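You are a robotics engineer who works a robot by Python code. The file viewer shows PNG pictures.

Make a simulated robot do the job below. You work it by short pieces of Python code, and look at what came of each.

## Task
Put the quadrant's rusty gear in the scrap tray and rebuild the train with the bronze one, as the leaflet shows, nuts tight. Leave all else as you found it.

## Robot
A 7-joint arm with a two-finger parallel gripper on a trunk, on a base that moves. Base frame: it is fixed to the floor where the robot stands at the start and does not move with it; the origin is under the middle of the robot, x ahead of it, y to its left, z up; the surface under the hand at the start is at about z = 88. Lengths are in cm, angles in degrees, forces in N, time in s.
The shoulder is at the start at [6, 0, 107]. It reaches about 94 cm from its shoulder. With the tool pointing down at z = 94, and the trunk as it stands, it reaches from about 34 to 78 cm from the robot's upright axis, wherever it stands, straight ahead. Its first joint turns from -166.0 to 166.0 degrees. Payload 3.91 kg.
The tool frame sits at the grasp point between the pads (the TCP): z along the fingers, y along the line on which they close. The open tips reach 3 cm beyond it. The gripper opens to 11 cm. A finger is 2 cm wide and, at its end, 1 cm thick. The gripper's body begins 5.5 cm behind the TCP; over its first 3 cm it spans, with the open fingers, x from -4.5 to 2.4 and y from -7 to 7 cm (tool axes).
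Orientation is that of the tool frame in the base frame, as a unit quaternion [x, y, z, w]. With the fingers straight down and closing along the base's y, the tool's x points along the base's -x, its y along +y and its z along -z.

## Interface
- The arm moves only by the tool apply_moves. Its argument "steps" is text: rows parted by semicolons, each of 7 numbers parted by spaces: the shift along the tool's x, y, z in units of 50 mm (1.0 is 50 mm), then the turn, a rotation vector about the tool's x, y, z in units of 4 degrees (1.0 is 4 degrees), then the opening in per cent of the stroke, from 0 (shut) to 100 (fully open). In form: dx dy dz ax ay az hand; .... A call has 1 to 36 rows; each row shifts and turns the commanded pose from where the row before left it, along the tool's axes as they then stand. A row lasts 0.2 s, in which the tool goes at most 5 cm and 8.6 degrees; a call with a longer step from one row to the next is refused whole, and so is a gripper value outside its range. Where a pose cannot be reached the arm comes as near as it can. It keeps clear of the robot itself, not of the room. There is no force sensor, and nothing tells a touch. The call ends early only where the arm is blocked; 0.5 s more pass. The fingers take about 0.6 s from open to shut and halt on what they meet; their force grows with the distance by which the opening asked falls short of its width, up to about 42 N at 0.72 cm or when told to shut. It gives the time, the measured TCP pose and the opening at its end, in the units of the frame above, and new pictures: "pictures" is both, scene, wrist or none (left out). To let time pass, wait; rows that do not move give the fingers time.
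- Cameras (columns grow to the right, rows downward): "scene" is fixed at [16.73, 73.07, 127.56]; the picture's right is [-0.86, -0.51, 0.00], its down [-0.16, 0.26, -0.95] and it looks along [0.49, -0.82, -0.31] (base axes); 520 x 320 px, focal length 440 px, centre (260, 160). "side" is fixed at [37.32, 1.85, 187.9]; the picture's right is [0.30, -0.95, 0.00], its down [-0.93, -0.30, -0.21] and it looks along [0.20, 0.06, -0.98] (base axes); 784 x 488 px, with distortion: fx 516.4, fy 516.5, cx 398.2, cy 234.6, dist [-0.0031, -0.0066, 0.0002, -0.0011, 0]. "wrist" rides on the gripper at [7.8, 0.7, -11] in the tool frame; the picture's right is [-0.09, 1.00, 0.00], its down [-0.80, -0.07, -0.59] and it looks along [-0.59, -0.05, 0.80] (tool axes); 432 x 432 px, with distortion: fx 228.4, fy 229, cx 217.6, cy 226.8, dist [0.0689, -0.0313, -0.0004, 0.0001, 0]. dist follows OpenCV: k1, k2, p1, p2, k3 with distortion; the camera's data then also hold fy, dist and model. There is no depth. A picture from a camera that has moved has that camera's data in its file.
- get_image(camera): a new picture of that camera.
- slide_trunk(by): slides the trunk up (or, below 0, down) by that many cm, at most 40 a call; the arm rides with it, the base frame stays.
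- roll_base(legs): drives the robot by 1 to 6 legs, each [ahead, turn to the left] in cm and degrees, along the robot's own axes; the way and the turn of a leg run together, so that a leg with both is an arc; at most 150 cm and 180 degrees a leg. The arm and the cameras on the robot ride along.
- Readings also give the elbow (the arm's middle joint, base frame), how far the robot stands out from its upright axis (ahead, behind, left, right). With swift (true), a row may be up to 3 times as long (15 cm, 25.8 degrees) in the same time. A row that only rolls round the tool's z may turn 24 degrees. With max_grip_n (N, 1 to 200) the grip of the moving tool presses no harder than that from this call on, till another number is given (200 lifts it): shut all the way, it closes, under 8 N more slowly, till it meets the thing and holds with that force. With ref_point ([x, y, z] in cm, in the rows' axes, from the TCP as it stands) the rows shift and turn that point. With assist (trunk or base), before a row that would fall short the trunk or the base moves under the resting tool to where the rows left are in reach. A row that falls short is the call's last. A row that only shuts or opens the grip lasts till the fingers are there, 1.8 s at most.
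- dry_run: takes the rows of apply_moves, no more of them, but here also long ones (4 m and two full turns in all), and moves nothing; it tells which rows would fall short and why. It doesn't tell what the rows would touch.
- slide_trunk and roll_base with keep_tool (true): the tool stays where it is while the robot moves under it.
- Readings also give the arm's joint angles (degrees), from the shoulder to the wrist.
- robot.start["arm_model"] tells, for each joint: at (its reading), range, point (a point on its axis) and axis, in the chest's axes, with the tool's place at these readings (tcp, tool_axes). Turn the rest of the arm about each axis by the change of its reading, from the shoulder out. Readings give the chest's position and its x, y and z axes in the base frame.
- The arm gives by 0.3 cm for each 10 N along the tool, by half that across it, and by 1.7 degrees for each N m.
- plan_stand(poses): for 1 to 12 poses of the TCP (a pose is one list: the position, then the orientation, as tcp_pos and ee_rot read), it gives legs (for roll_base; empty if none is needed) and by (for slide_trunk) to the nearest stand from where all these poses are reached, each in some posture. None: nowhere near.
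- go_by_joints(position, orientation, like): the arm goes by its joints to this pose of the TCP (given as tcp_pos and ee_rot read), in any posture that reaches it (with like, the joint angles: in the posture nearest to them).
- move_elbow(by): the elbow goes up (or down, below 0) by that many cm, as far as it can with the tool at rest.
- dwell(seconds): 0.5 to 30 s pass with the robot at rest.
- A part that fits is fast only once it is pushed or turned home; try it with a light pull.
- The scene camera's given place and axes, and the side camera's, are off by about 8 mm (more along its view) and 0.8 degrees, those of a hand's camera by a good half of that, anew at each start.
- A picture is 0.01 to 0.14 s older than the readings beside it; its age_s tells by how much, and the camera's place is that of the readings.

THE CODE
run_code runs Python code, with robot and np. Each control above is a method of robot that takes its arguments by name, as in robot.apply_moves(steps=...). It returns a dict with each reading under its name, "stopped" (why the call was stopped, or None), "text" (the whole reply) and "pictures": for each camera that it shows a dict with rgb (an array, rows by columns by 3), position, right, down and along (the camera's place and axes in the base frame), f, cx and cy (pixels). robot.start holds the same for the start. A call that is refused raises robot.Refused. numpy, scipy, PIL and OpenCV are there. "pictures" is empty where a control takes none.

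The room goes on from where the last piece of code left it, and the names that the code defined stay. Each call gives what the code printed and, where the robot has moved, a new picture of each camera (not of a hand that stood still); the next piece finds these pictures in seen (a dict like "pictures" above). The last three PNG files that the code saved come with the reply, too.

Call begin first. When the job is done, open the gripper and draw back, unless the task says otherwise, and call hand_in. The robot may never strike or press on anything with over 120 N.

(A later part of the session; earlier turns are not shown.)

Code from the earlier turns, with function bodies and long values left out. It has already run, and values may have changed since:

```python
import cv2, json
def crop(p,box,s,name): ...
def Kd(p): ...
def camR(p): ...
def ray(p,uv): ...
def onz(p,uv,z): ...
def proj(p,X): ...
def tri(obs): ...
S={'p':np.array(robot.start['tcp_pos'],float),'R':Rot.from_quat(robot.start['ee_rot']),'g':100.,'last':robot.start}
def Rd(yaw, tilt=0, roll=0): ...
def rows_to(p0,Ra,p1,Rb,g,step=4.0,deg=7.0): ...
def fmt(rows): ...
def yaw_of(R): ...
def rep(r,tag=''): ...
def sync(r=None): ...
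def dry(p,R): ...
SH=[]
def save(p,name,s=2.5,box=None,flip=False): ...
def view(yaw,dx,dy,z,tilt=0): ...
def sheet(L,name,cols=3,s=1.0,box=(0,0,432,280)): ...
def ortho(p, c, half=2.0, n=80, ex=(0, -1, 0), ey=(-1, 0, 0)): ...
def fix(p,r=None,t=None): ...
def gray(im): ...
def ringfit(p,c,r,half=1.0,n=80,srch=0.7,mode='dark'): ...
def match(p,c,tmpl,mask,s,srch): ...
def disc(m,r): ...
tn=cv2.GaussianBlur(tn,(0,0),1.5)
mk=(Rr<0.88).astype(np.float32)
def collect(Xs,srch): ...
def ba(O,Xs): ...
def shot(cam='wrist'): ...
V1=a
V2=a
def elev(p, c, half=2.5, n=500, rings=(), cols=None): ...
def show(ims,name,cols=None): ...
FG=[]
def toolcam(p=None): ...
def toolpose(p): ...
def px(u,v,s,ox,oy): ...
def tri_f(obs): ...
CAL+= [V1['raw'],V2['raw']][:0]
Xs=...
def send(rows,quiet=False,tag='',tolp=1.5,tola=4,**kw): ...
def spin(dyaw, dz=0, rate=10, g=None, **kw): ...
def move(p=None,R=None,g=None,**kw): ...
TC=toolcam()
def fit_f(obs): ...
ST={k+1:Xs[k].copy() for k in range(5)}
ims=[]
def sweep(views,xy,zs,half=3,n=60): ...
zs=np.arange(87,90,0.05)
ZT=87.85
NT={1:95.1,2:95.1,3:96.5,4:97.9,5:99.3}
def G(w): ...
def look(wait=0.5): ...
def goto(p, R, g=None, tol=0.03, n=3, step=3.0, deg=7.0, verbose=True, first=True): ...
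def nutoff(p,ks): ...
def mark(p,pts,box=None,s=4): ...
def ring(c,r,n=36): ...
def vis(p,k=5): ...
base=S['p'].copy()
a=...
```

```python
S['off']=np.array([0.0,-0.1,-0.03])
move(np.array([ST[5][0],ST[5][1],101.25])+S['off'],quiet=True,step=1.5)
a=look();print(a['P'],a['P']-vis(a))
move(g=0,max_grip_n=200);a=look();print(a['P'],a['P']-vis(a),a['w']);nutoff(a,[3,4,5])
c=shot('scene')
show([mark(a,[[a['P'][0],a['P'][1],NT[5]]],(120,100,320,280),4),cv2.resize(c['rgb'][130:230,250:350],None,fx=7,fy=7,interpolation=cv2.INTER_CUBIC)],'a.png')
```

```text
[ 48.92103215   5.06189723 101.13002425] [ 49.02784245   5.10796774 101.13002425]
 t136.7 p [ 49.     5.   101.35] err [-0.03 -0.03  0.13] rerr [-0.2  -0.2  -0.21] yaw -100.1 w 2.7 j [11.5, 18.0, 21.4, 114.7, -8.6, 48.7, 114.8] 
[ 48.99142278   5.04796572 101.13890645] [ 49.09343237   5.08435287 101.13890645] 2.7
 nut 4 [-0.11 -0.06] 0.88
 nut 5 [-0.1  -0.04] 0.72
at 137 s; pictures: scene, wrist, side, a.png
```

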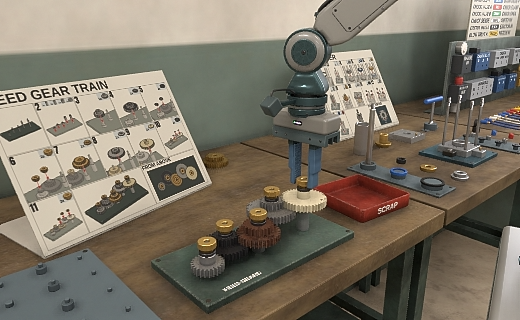

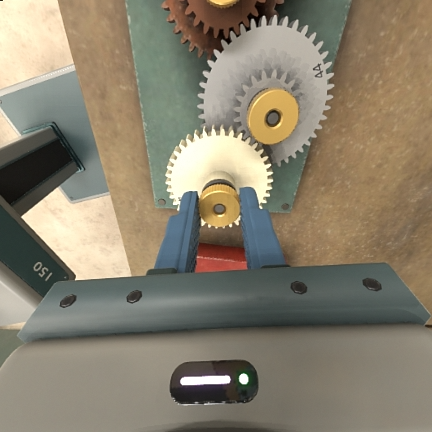

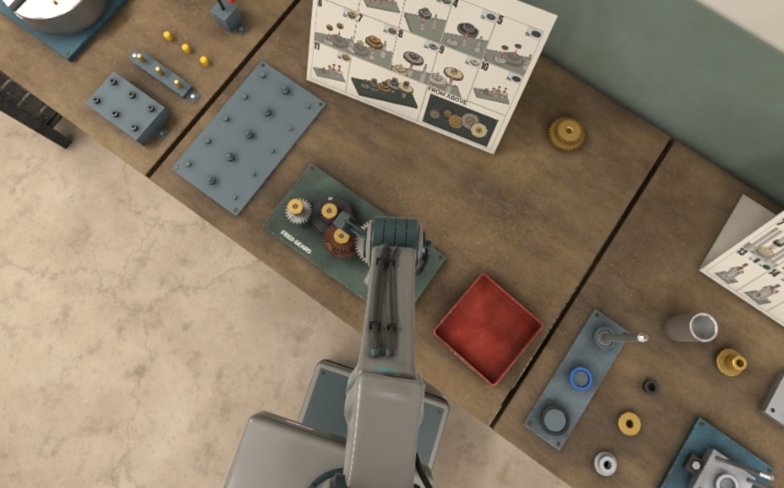

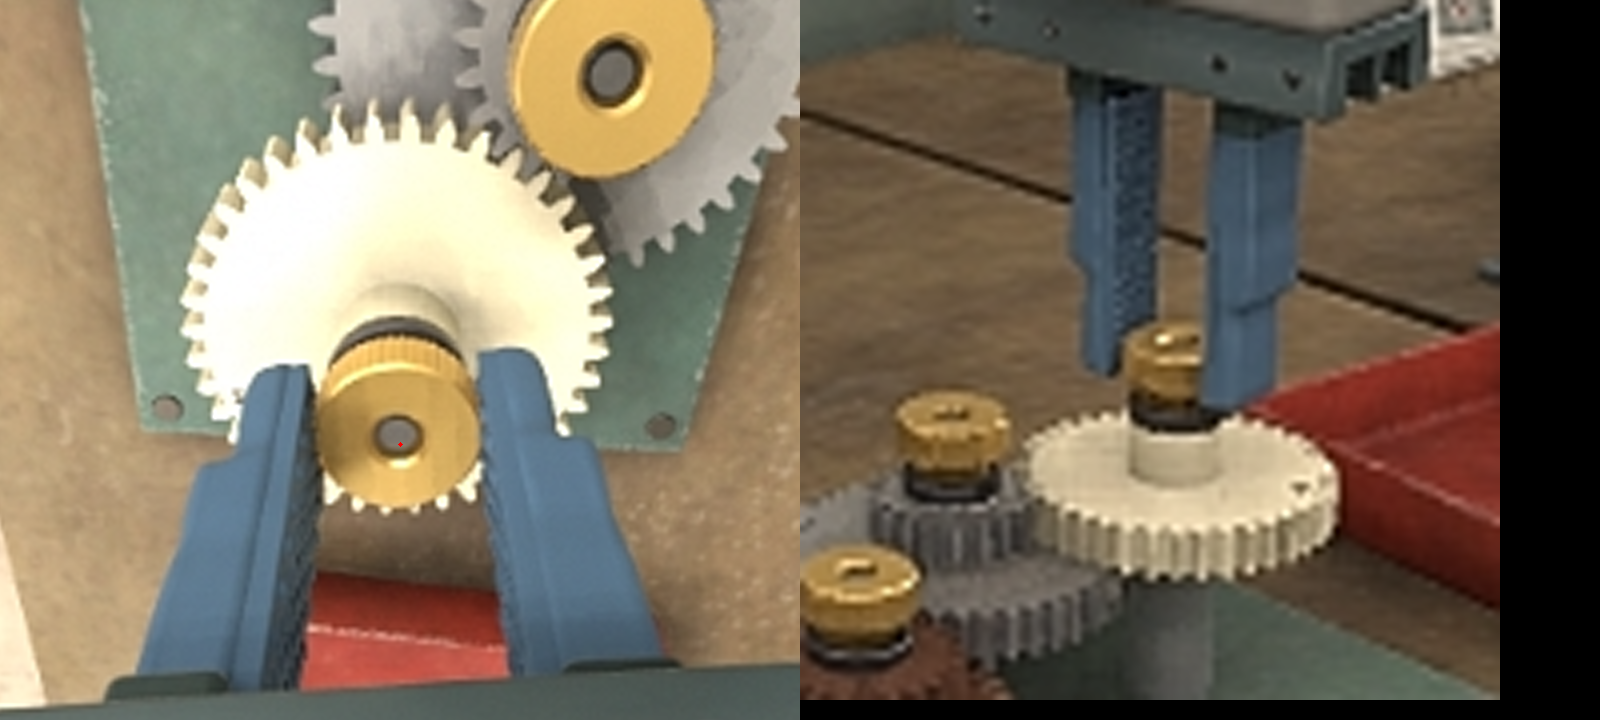

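```python
def st(tag=''):
    a=look();e=np.degrees((a['R']*S['R'].inv()).as_rotvec())
    print(tag,'P',np.round(a['P'],2),'P-cmd',np.round(a['P']-S['p'],2),'rerr',np.round(e,2),'yaw %.1f'%yaw_of(a['R']),'w',a['w'],'j7',a['j'][6]);return a
A0=st()
for d in(1,1,1,1,2,4,10,20):
    spin(d,quiet=True);a=st(d)
spin(60,rate=8,quiet=True);A1=st()
c=shot('scene')
show([mark(A1,[[A1['P'][0],A1['P'][1],NT[5]]],(120,100,320,280),4),cv2.resize(c['rgb'][130:230,250:350],None,fx=7,fy=7,interpolation=cv2.INTER_CUBIC)],'a.png')
```

```text
P [ 48.99   5.05 101.14] P-cmd [-0.04  0.02 -0.08] rerr [-0.1  -0.21 -0.19] yaw -100.1 w 2.7 j7 114.8
1 P [ 49.09   5.16 101.15] P-cmd [ 0.06  0.13 -0.07] rerr [-0.14 -0.18 -0.39] yaw -99.3 w 2.7 j7 113.9
1 P [ 49.05   5.1  101.19] P-cmd [ 0.02  0.07 -0.03] rerr [-0.06 -0.22 -0.26] yaw -98.2 w 2.7 j7 112.9
1 P [ 49.11   5.13 101.14] P-cmd [ 0.08  0.1  -0.08] rerr [-0.1  -0.25 -0.38] yaw -97.3 w 2.7 j7 112.1
1 P [ 49.01   5.04 101.2 ] P-cmd [-0.02  0.01 -0.02] rerr [-0.09 -0.29 -0.05] yaw -96.0 w 2.7 j7 110.9
2 P [ 49.05   5.06 101.1 ] P-cmd [ 0.01  0.03 -0.12] rerr [-0.12 -0.26 -0.19] yaw -94.1 w 2.7 j7 109.1
4 P [ 49.06   5.06 101.29] P-cmd [0.03 0.03 0.07] rerr [-0.16 -0.28 -0.34] yaw -90.3 w 2.7 j7 105.5
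10 P [ 49.13   5.13 101.3 ] P-cmd [0.1  0.1  0.08] rerr [-0.05 -0.22 -0.17] yaw -80.1 w 2.7 j7 96.0
20 P [ 49.02   5.16 101.27] P-cmd [-0.01  0.13  0.05] rerr [-0.18 -0.26 -0.09] yaw -60.0 w 2.7 j7 77.3
 P [ 49.1    5.09 101.21] P-cmd [ 0.07  0.06 -0.01] rerr [-0.28 -0.2   0.16] yaw 0.2 w 2.7 j7 23.3
at 148 s; pictures: scene, wrist, side, a.png
```

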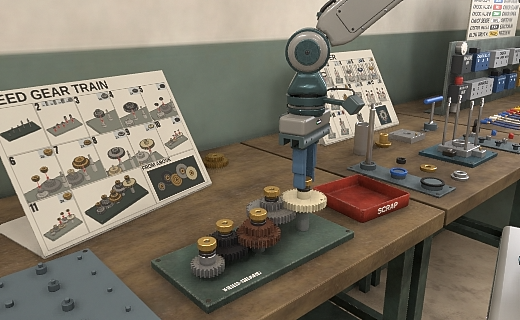

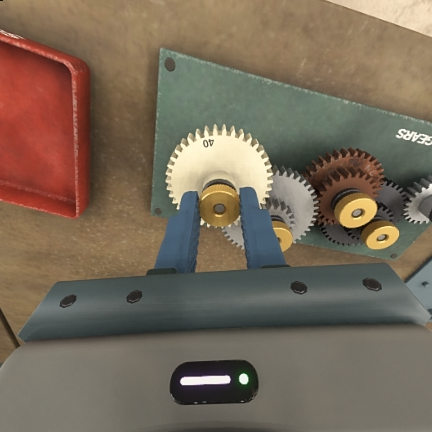

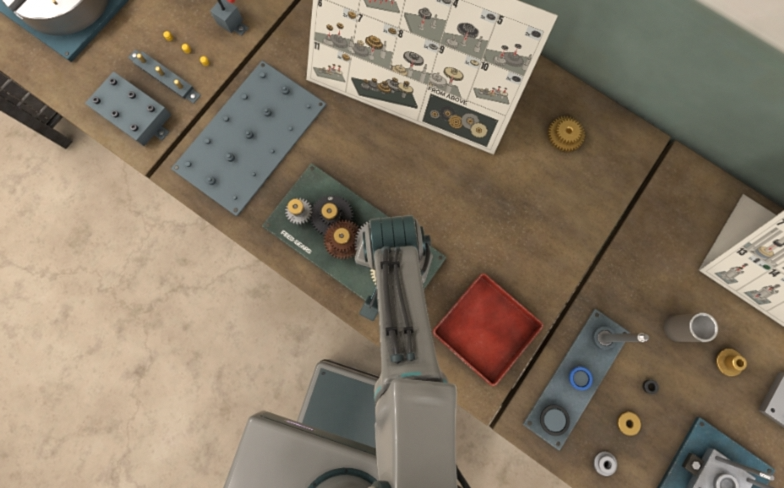

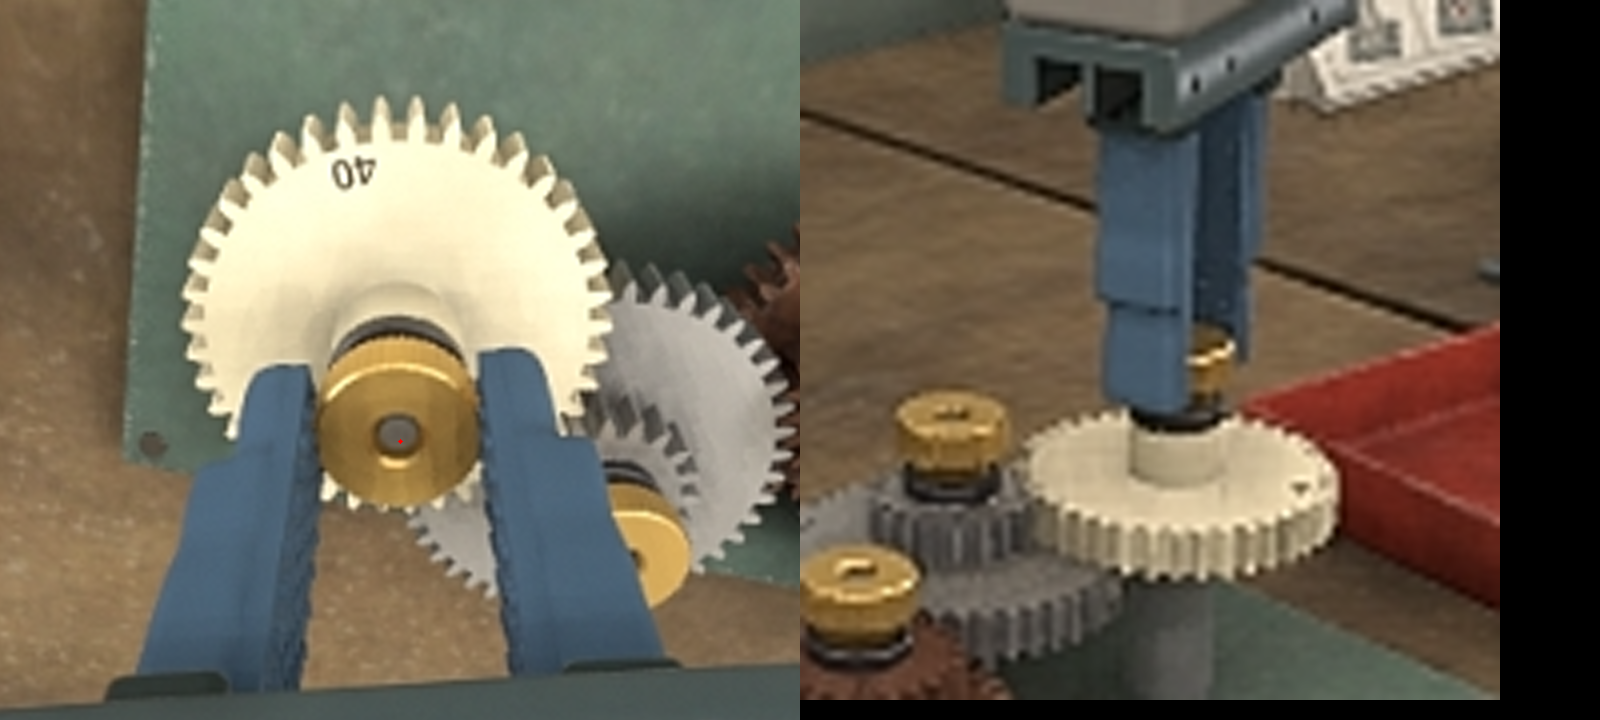

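```python
spin(140,dz=0.05,rate=10,quiet=True);A2=st()
move(g=G(4.2),quiet=True)
spin(-240,rate=16,quiet=True);A3=st();nutoff(A3,[4,5])
TURN={5:240}
C0=robot.start['pictures']['scene']
def scn(box=(280,165,330,215),s=12,p=None):
    p=p or shot('scene');return cv2.resize(p['rgb'][box[1]:box[3],box[0]:box[2]],None,fx=s,fy=s,interpolation=cv2.INTER_CUBIC)
show([scn(p=C0),scn(),mark(A0,[[0,0,0]],(190,170,250,230),10),mark(A3,[[0,0,0]],(190,170,250,230),10)],'a.png',2)
```

```text
P [ 48.99   5.15 101.33] P-cmd [-0.04  0.12  0.06] rerr [-0.21 -0.26 -0.02] yaw 140.0 w 2.7 j7 -94.5
 P [ 48.91   5.09 101.25] P-cmd [-0.13  0.06 -0.02] rerr [-0.1  -0.22 -0.01] yaw -99.9 w 4.21 j7 114.1
 nut 4 [-0.07 -0.04] 0.9
 nut 5 [-0.11 -0.1 ] 0.83
at 156 s; pictures: scene, wrist, side, a.png
```

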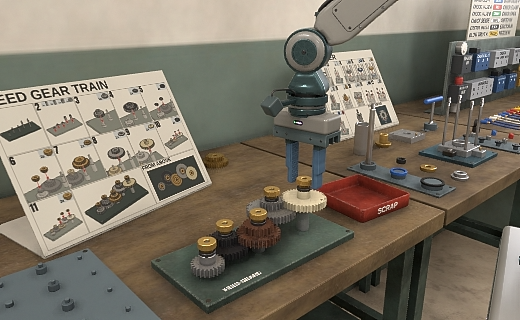

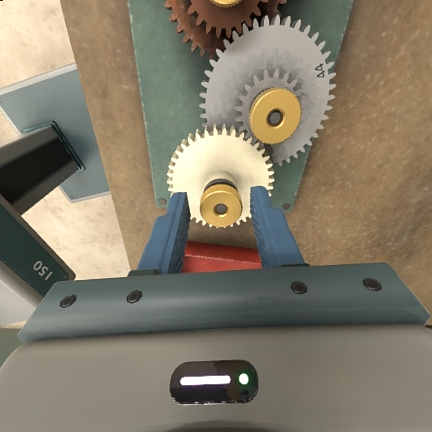

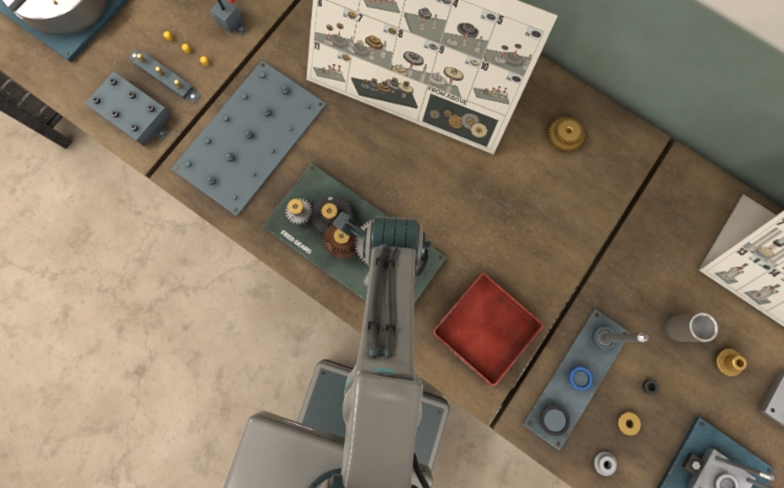

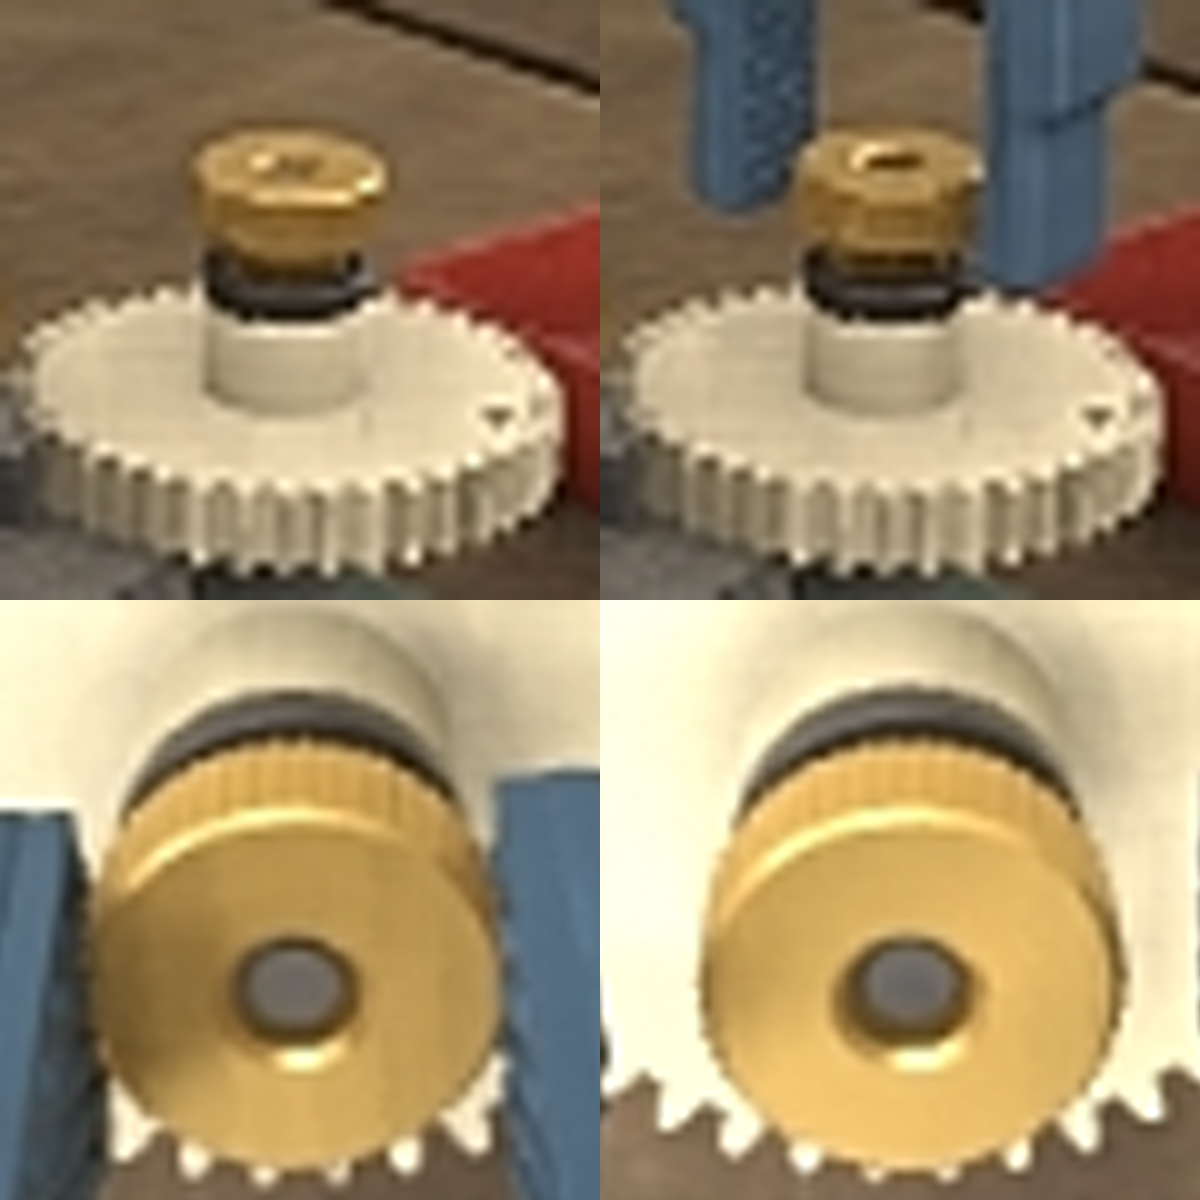

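```python
def stroke_off(k,ang=240,pitch=0.125,pull=0.4):
    move(g=0,quiet=True);a0=look(0.5)
    spin(ang,dz=pitch*ang/360,rate=12,quiet=True);TURN[k]=TURN.get(k,0)+ang
    a=look();e=np.degrees((a['R']*S['R'].inv()).as_rotvec())[2]
    move(S['p']+[0,0,pull],quiet=True);b=look()
    rise=b['P'][2]-a['P'][2]
    print('turned',TURN[k],'z0 %.2f z %.2f cmd %.2f pull-> %.2f'%(a0['P'][2],a['P'][2],S['p'][2]-pull,rise),'lag %.2f'%e,'w',b['w'],'xy',np.round(a['P'][:2],2),'j7',b['j'][6])
    if rise>pull*0.6: return True
    move(S['p']-[0,0,pull],quiet=True)
    move(g=G(4.2),quiet=True);spin(-ang,rate=20,quiet=True);return False
for i in range(3):
    if stroke_off(5): break
A3=st()
show([scn(p=C0),scn(),mark(A0,[[0,0,0]],(190,170,250,230),10),mark(A3,[[0,0,0]],(190,170,250,230),10)],'a.png',2)
```

```text
turned 480 z0 101.10 z 101.36 cmd 101.35 pull-> -0.01 lag 0.10 w 2.68 xy [48.98  5.12] j7 -95.3
turned 720 z0 101.31 z 101.38 cmd 101.44 pull-> 0.00 lag -0.30 w 2.69 xy [48.98  5.09] j7 -95.3
turned 960 z0 101.35 z 101.38 cmd 101.52 pull-> 0.00 lag 0.20 w 2.69 xy [49.07  5.06] j7 -95.9
 P [ 49.     5.14 101.45] P-cmd [-0.04  0.11 -0.07] rerr [-0.04 -0.27 -0.15] yaw -100.1 w 4.17 j7 113.4
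at 189 s; pictures: scene, wrist, side, a.png
```

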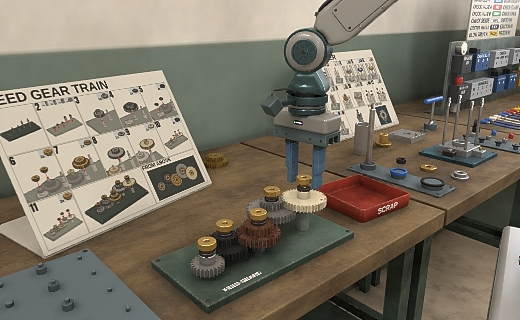

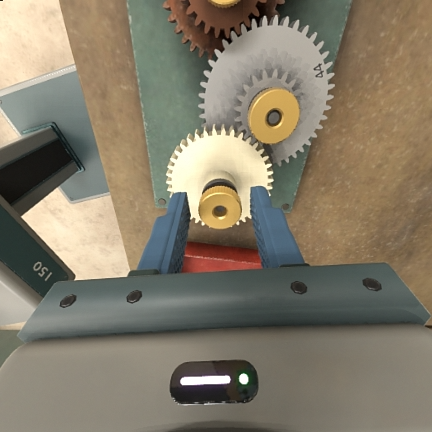

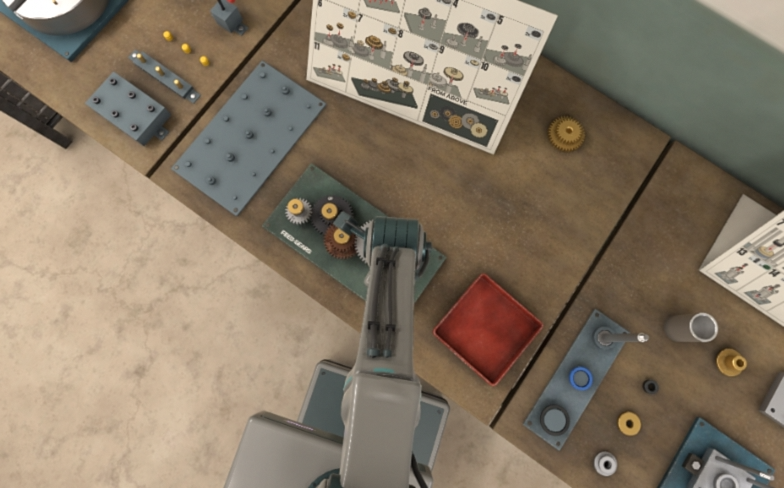

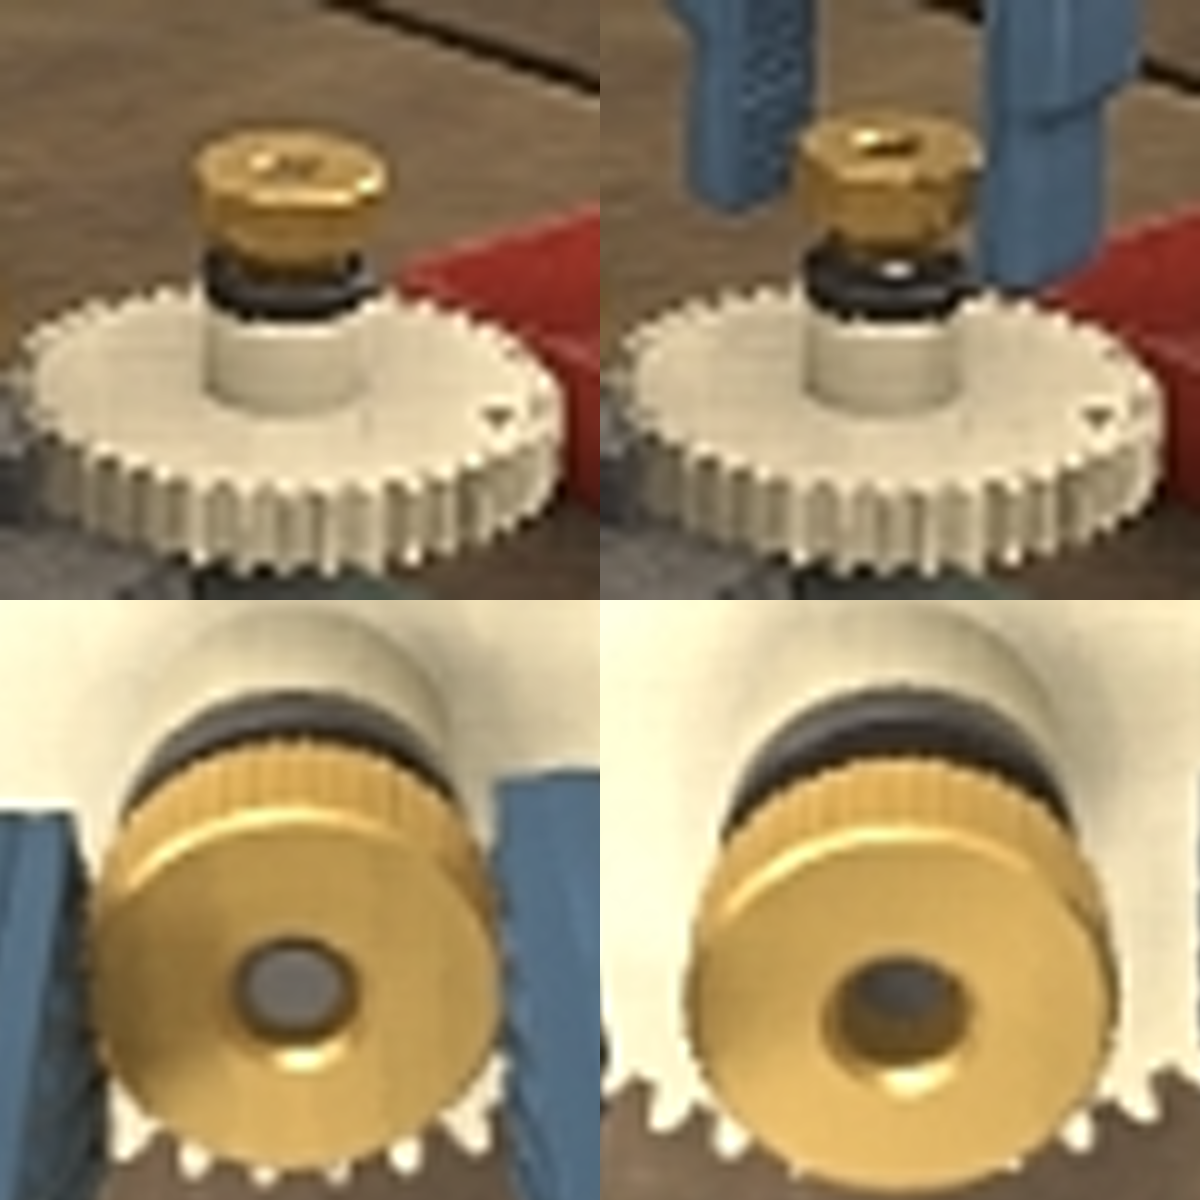

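```python
free=False
for i in range(6):
    free=stroke_off(5)
    if free: break
A3=st();print(free)
show([scn(p=C0),scn(),mark(A0,[[0,0,0]],(190,170,250,230),10),mark(A3,[[0,0,0]],(190,170,250,230),10)],'a.png',2)
```

```text
turned 1200 z0 101.44 z 101.39 cmd 101.60 pull-> -0.00 lag -0.09 w 2.67 xy [49.    5.17] j7 -95.9
turned 1440 z0 101.30 z 101.37 cmd 101.69 pull-> -0.00 lag -0.03 w 2.67 xy [49.02  5.16] j7 -96.3
turned 1680 z0 101.15 z 101.23 cmd 101.77 pull-> 0.31 lag -0.19 w 2.71 xy [48.95  5.22] j7 -96.8
 P [ 49.06   5.09 101.54] P-cmd [ 0.03  0.06 -0.63] rerr [-0.25 -0.22 -0.3 ] yaw 139.8 w 2.71 j7 -96.8
True
at 218 s; pictures: scene, wrist, side, a.png
```

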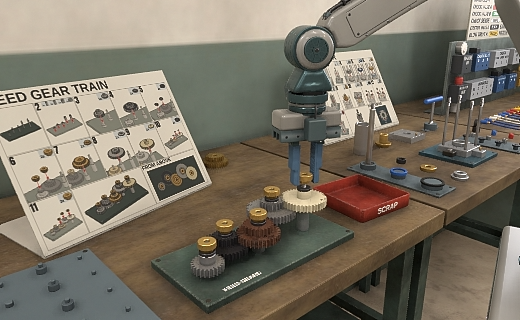

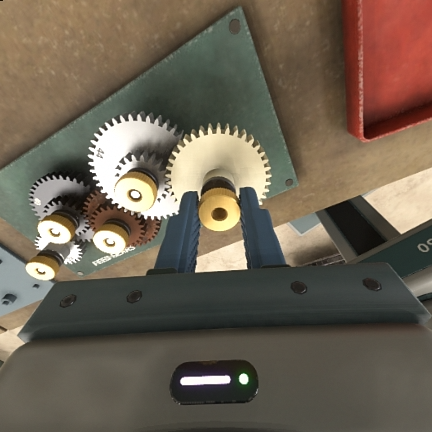

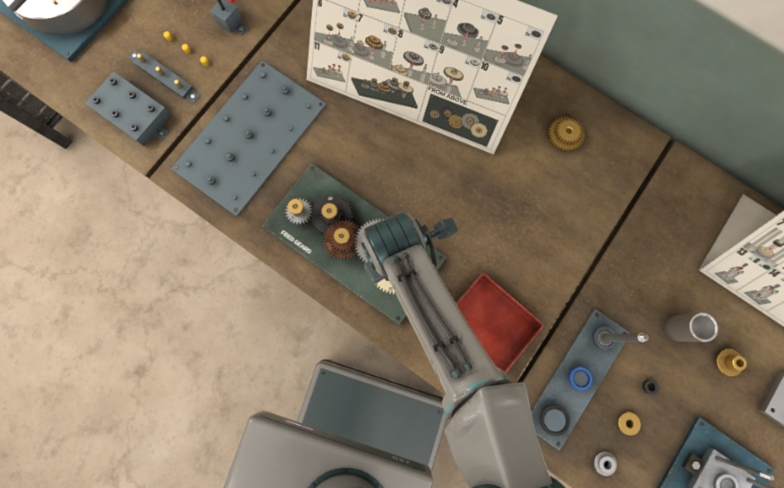

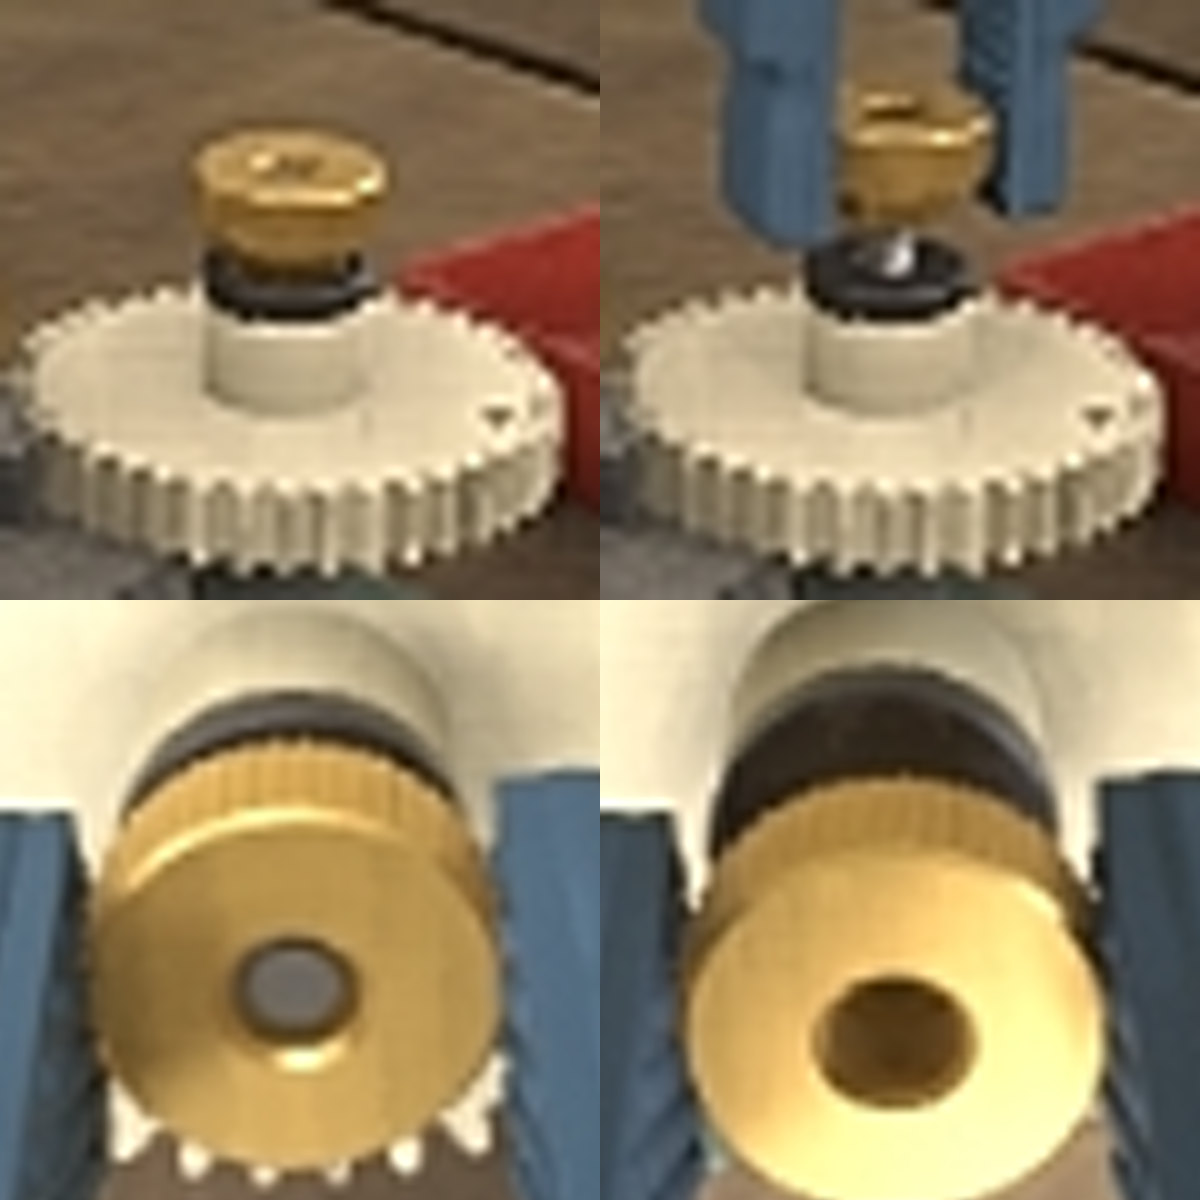

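```python
for dz in(0.4,0.6,2.5):
    move(S['p']+[0,0,dz],quiet=True,step=0.8);a=st(dz)
spin(-158,rate=12,quiet=True);a=st()
show([scn((270,140,340,215),9),mark(a,[[0,0,0]],(170,130,270,240),7)],'a.png',2)
```

```text
0.4 P [ 49.01   5.06 101.83] P-cmd [-0.02  0.03 -0.74] rerr [-0.27 -0.19 -0.36] yaw 139.7 w 2.71 j7 -97.1
0.6 P [ 48.94   5.11 102.67] P-cmd [-0.09  0.07 -0.5 ] rerr [-0.22 -0.17 -0.2 ] yaw 139.9 w 2.71 j7 -97.6
2.5 P [ 49.06   5.13 105.16] P-cmd [ 0.03  0.1  -0.51] rerr [-0.21 -0.31 -0.21] yaw 139.9 w 2.71 j7 -98.8
 P [ 48.88   5.04 105.04] P-cmd [-0.16  0.01 -0.63] rerr [ 0.07 -0.19 -0.17] yaw -18.1 w 2.71 j7 36.9
at 225 s; pictures: scene, wrist, side, a.png
```

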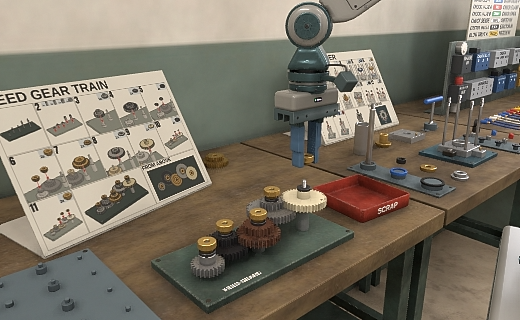

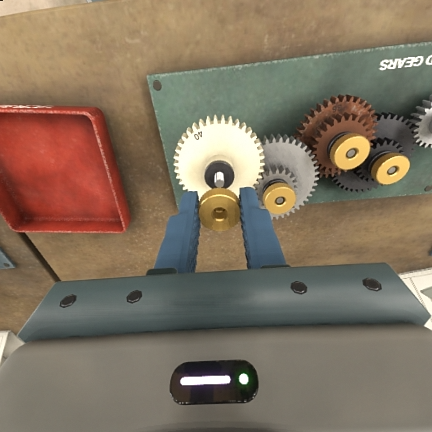

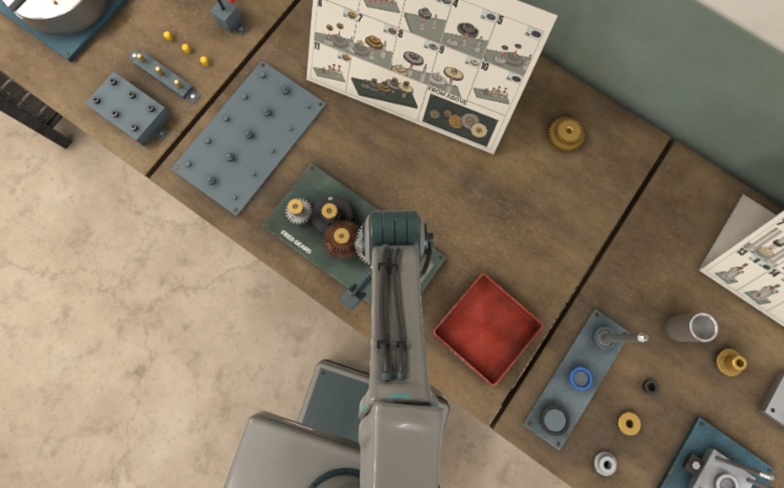

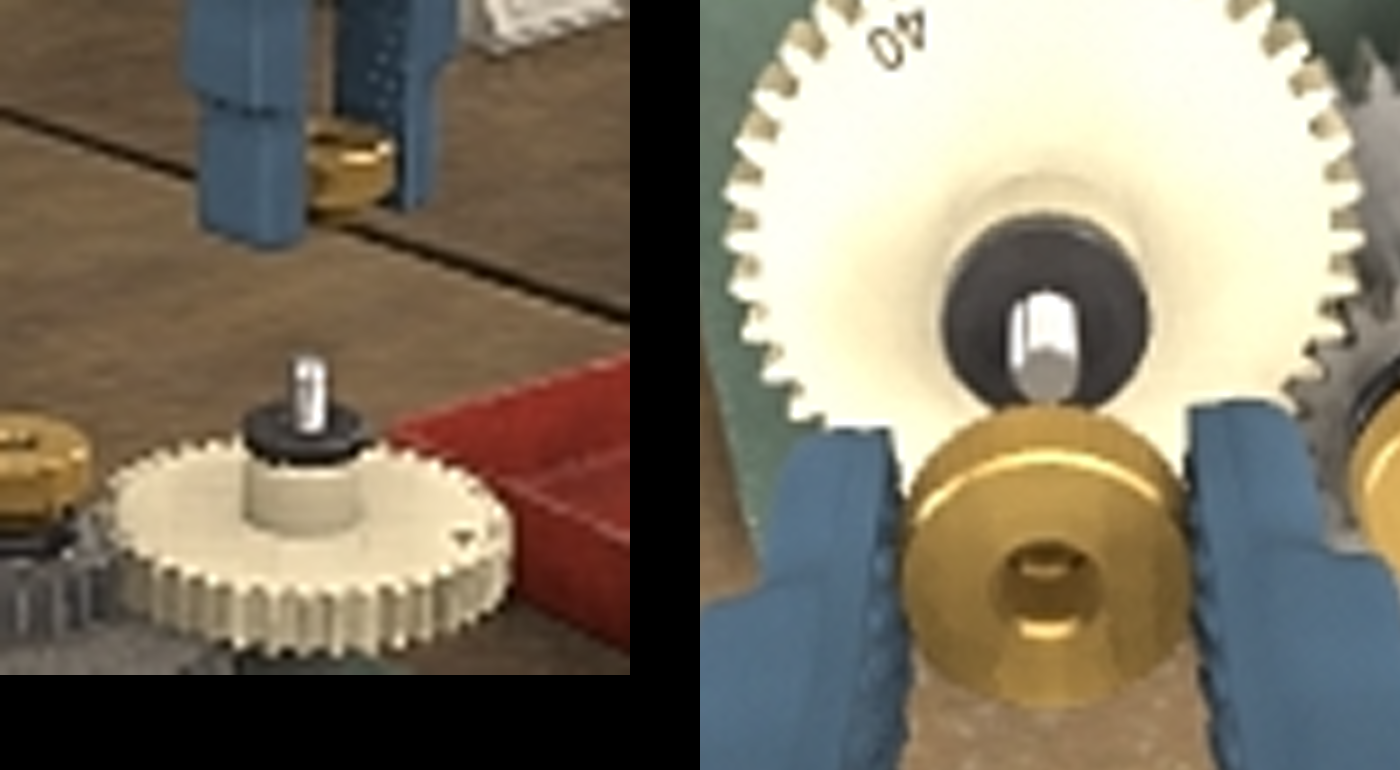

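```python
def onx(uv,x=0.):
    v=ray(TC,uv);o=TC['position'];return o+v*(x-o[0])/v[0]
print(onx(px(1050-700,590,7,170,130)))
def go(p,R=None,g=None,step=3.0,**kw):
    return move(np.array(p,float)+S['off'],R,g,step=step,quiet=True,**kw)
S['off']=np.array([0.05,-0.05,0.55])
PK={'n5':(68.5,20),'n4':(66.5,13.5),'n3':(64.5,7),'w5':(72,10),'w4':(70,3.5),'w3':(62.8,0.3),'g5':(68,-7.5),'g4':(62,-17.5)}
go([*PK['n5'],105]);a=goto([*PK['n5'],92.0],Rd(-18),tol=0.1,n=2)
show([scn((150,150,250,230),8),mark(a,[[0,0,0]],(170,150,270,250),7)],'a.png',2)
```

```text
[ 0.         -0.00269343  1.44229726]
at [68.51 20.04 92.03] e [-0.01 -0.04 -0.03] er [ 0.21  0.2  -0.07] off [-0.1  -0.17  0.55] it 2 w 0.01 j7 51.2
at 232 s; pictures: scene, wrist, side, a.png
```

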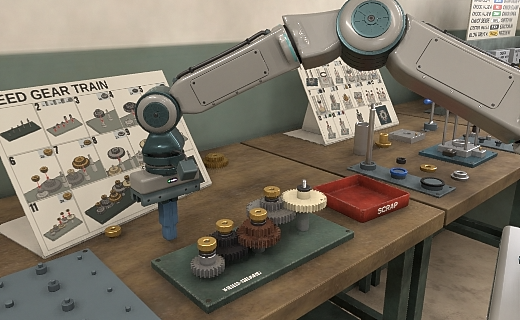

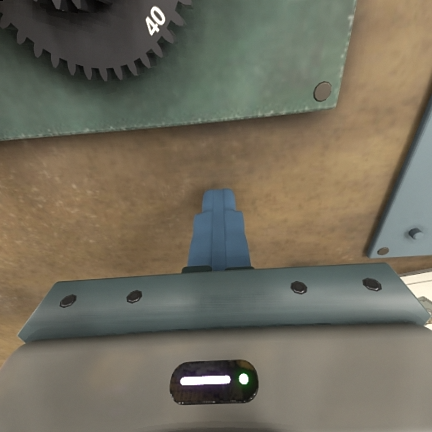

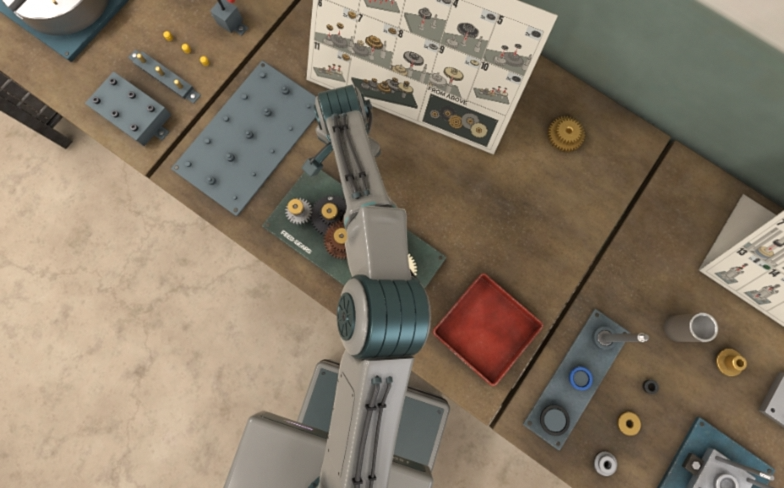

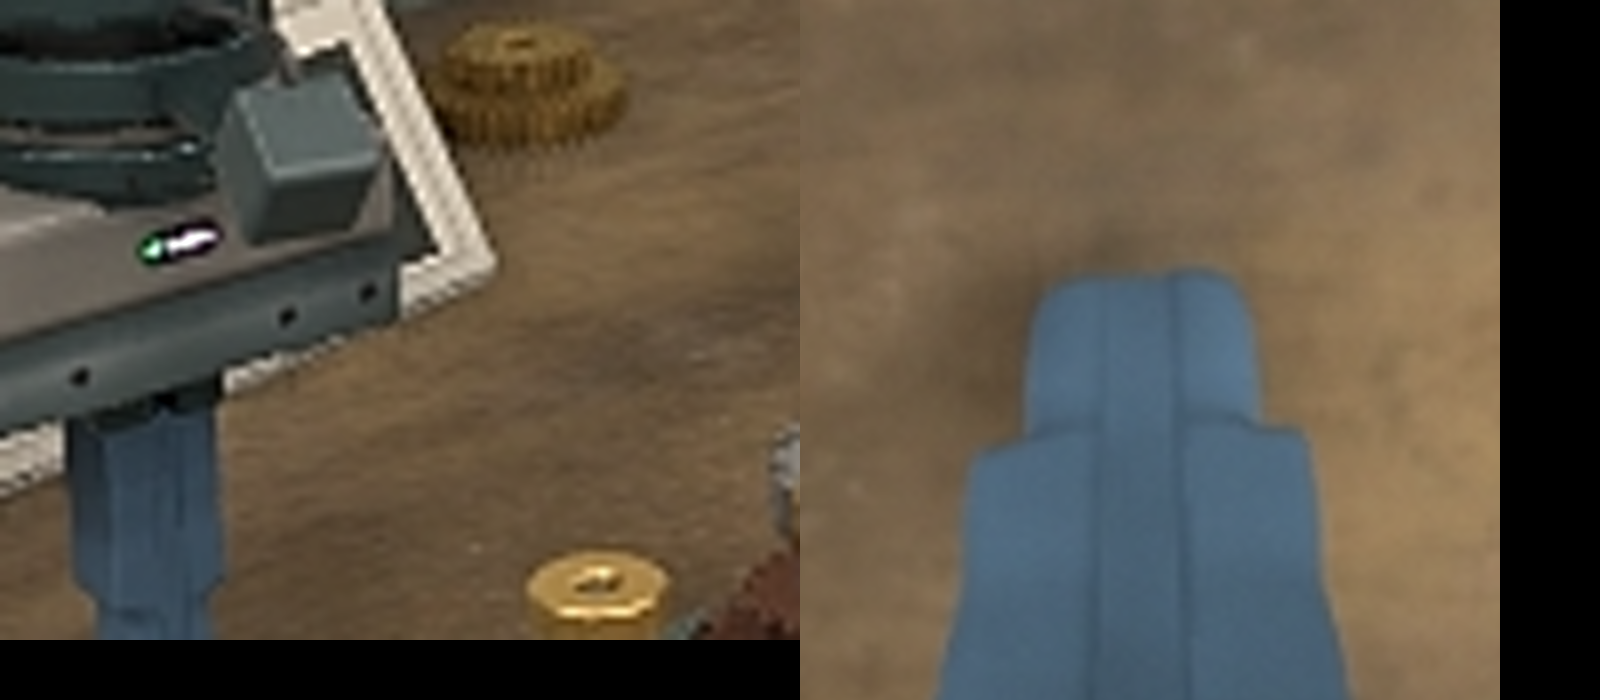

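```python
for p in SH[-8:]: print(p['cam'],p['tp'],p['w'],p['j'])
go([68.5,20,103],g=G(5))
a=look();save(a,'a.png',3,(0,0,432,280))
show([scn((70,190,170,260),10)],'b.png')
```

```text
wrist [ 49.06   5.02 102.61] 2.71 [49.1, 35.1, 73.4, 114.0, -38.9, 61.1, -97.6]
wrist [ 49.07   5.08 105.14] 2.71 [51.0, 34.1, 76.7, 112.0, -37.1, 64.5, -98.8]
wrist [ 48.91   5.16 105.15] 2.71 [27.2, 17.1, 40.0, 112.1, -13.0, 55.4, 36.9]
scene [ 48.91   5.16 105.15] 2.71 [27.2, 17.1, 40.0, 112.1, -13.0, 55.4, 36.9]
wrist [68.58 20.19 92.01] 0.01 [-2.7, 58.2, 30.6, 63.7, -28.3, 65.0, 50.8]
wrist [68.53 19.88 92.06] 0.01 [-2.7, 57.6, 30.3, 64.8, -28.6, 64.5, 51.2]
wrist [68.53 19.88 92.06] 0.01 [-2.7, 57.6, 30.3, 64.8, -28.6, 64.5, 51.2]
scene [68.53 19.88 92.06] 0.01 [-2.7, 57.6, 30.3, 64.8, -28.6, 64.5, 51.2]
at 233 s; pictures: scene, wrist, side, a.png, b.png
```

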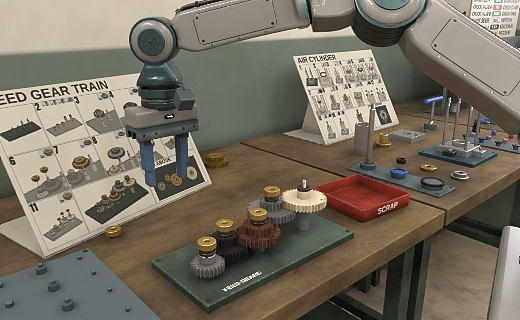

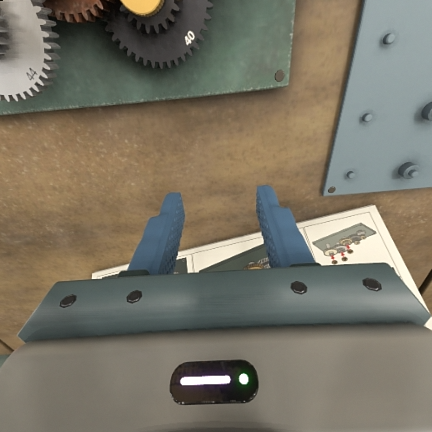

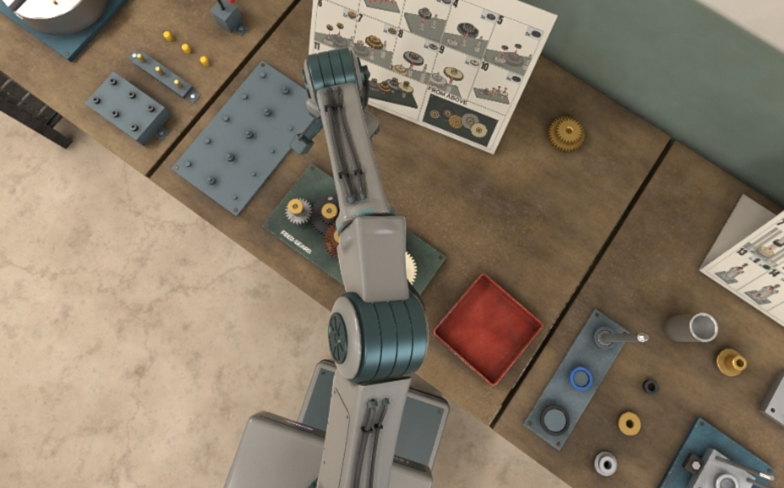

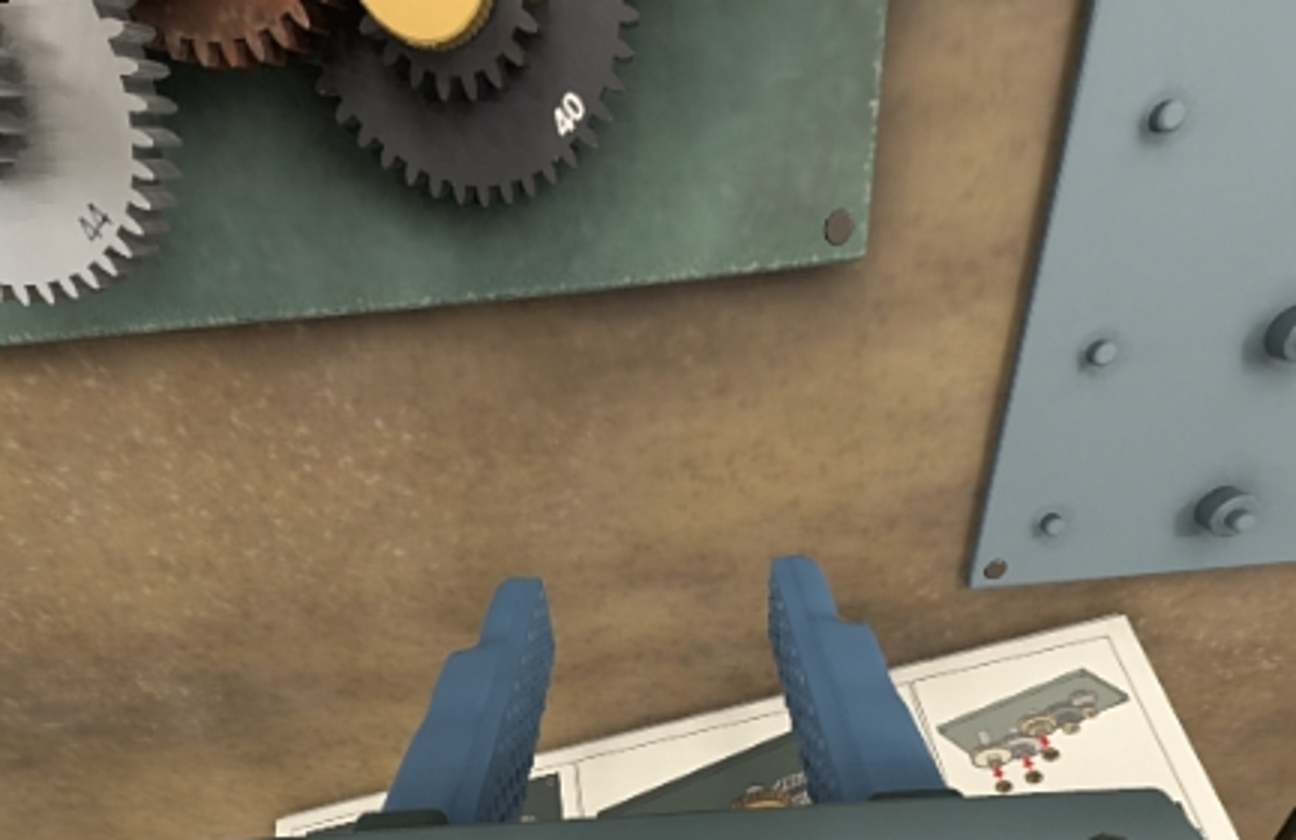

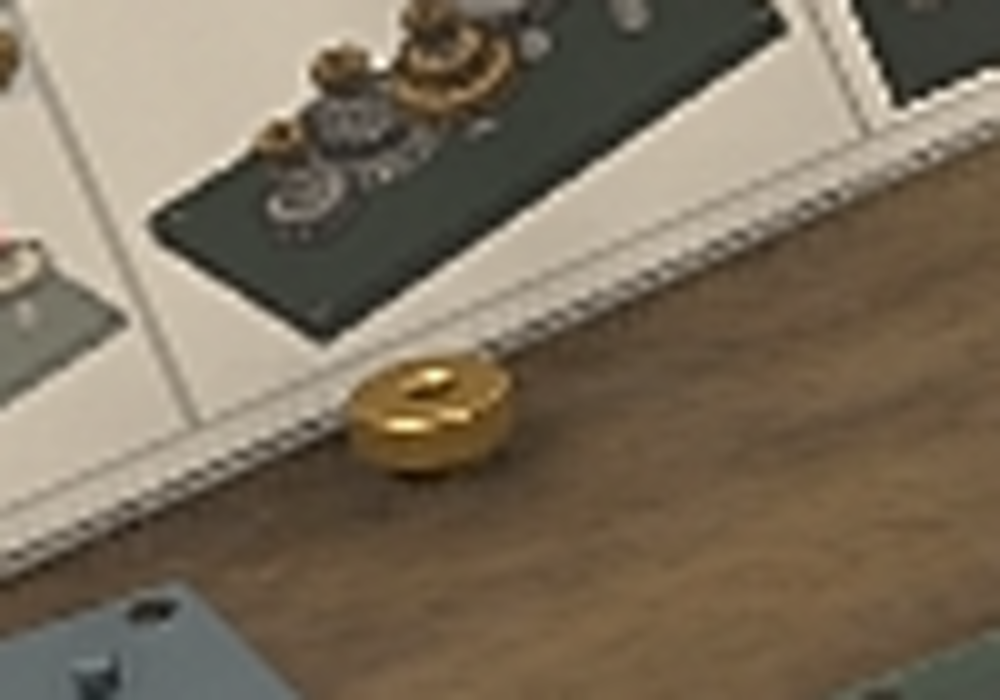

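```python
go([72,22,104],Rd(-5,22),G(5));L1=look();print(L1['P'],L1['j'])
go([76,24,97],Rd(-5,25));L2=look();print(L2['P'],L2['j'])
show([cv2.resize(L1['rgb'][60:280,100:340],None,fx=3,fy=3,interpolation=cv2.INTER_CUBIC),cv2.resize(L2['rgb'][60:280,100:340],None,fx=3,fy=3,interpolation=cv2.INTER_CUBIC)],'a.png')
show([ortho(p,[80,24,ZT+1.6],5,600) for p in(L1,L2)],'b.png')
```

```text
[ 71.72859545  21.84921981 103.99687096] [-4.8, 45.3, 29.6, 69.5, -38.6, 54.3, 47.1]
[75.97343877 23.90793397 97.11030446] [-9.2, 55.7, 26.4, 61.3, -43.9, 49.9, 49.9]
at 237 s; pictures: scene, wrist, side, a.png, b.png
```

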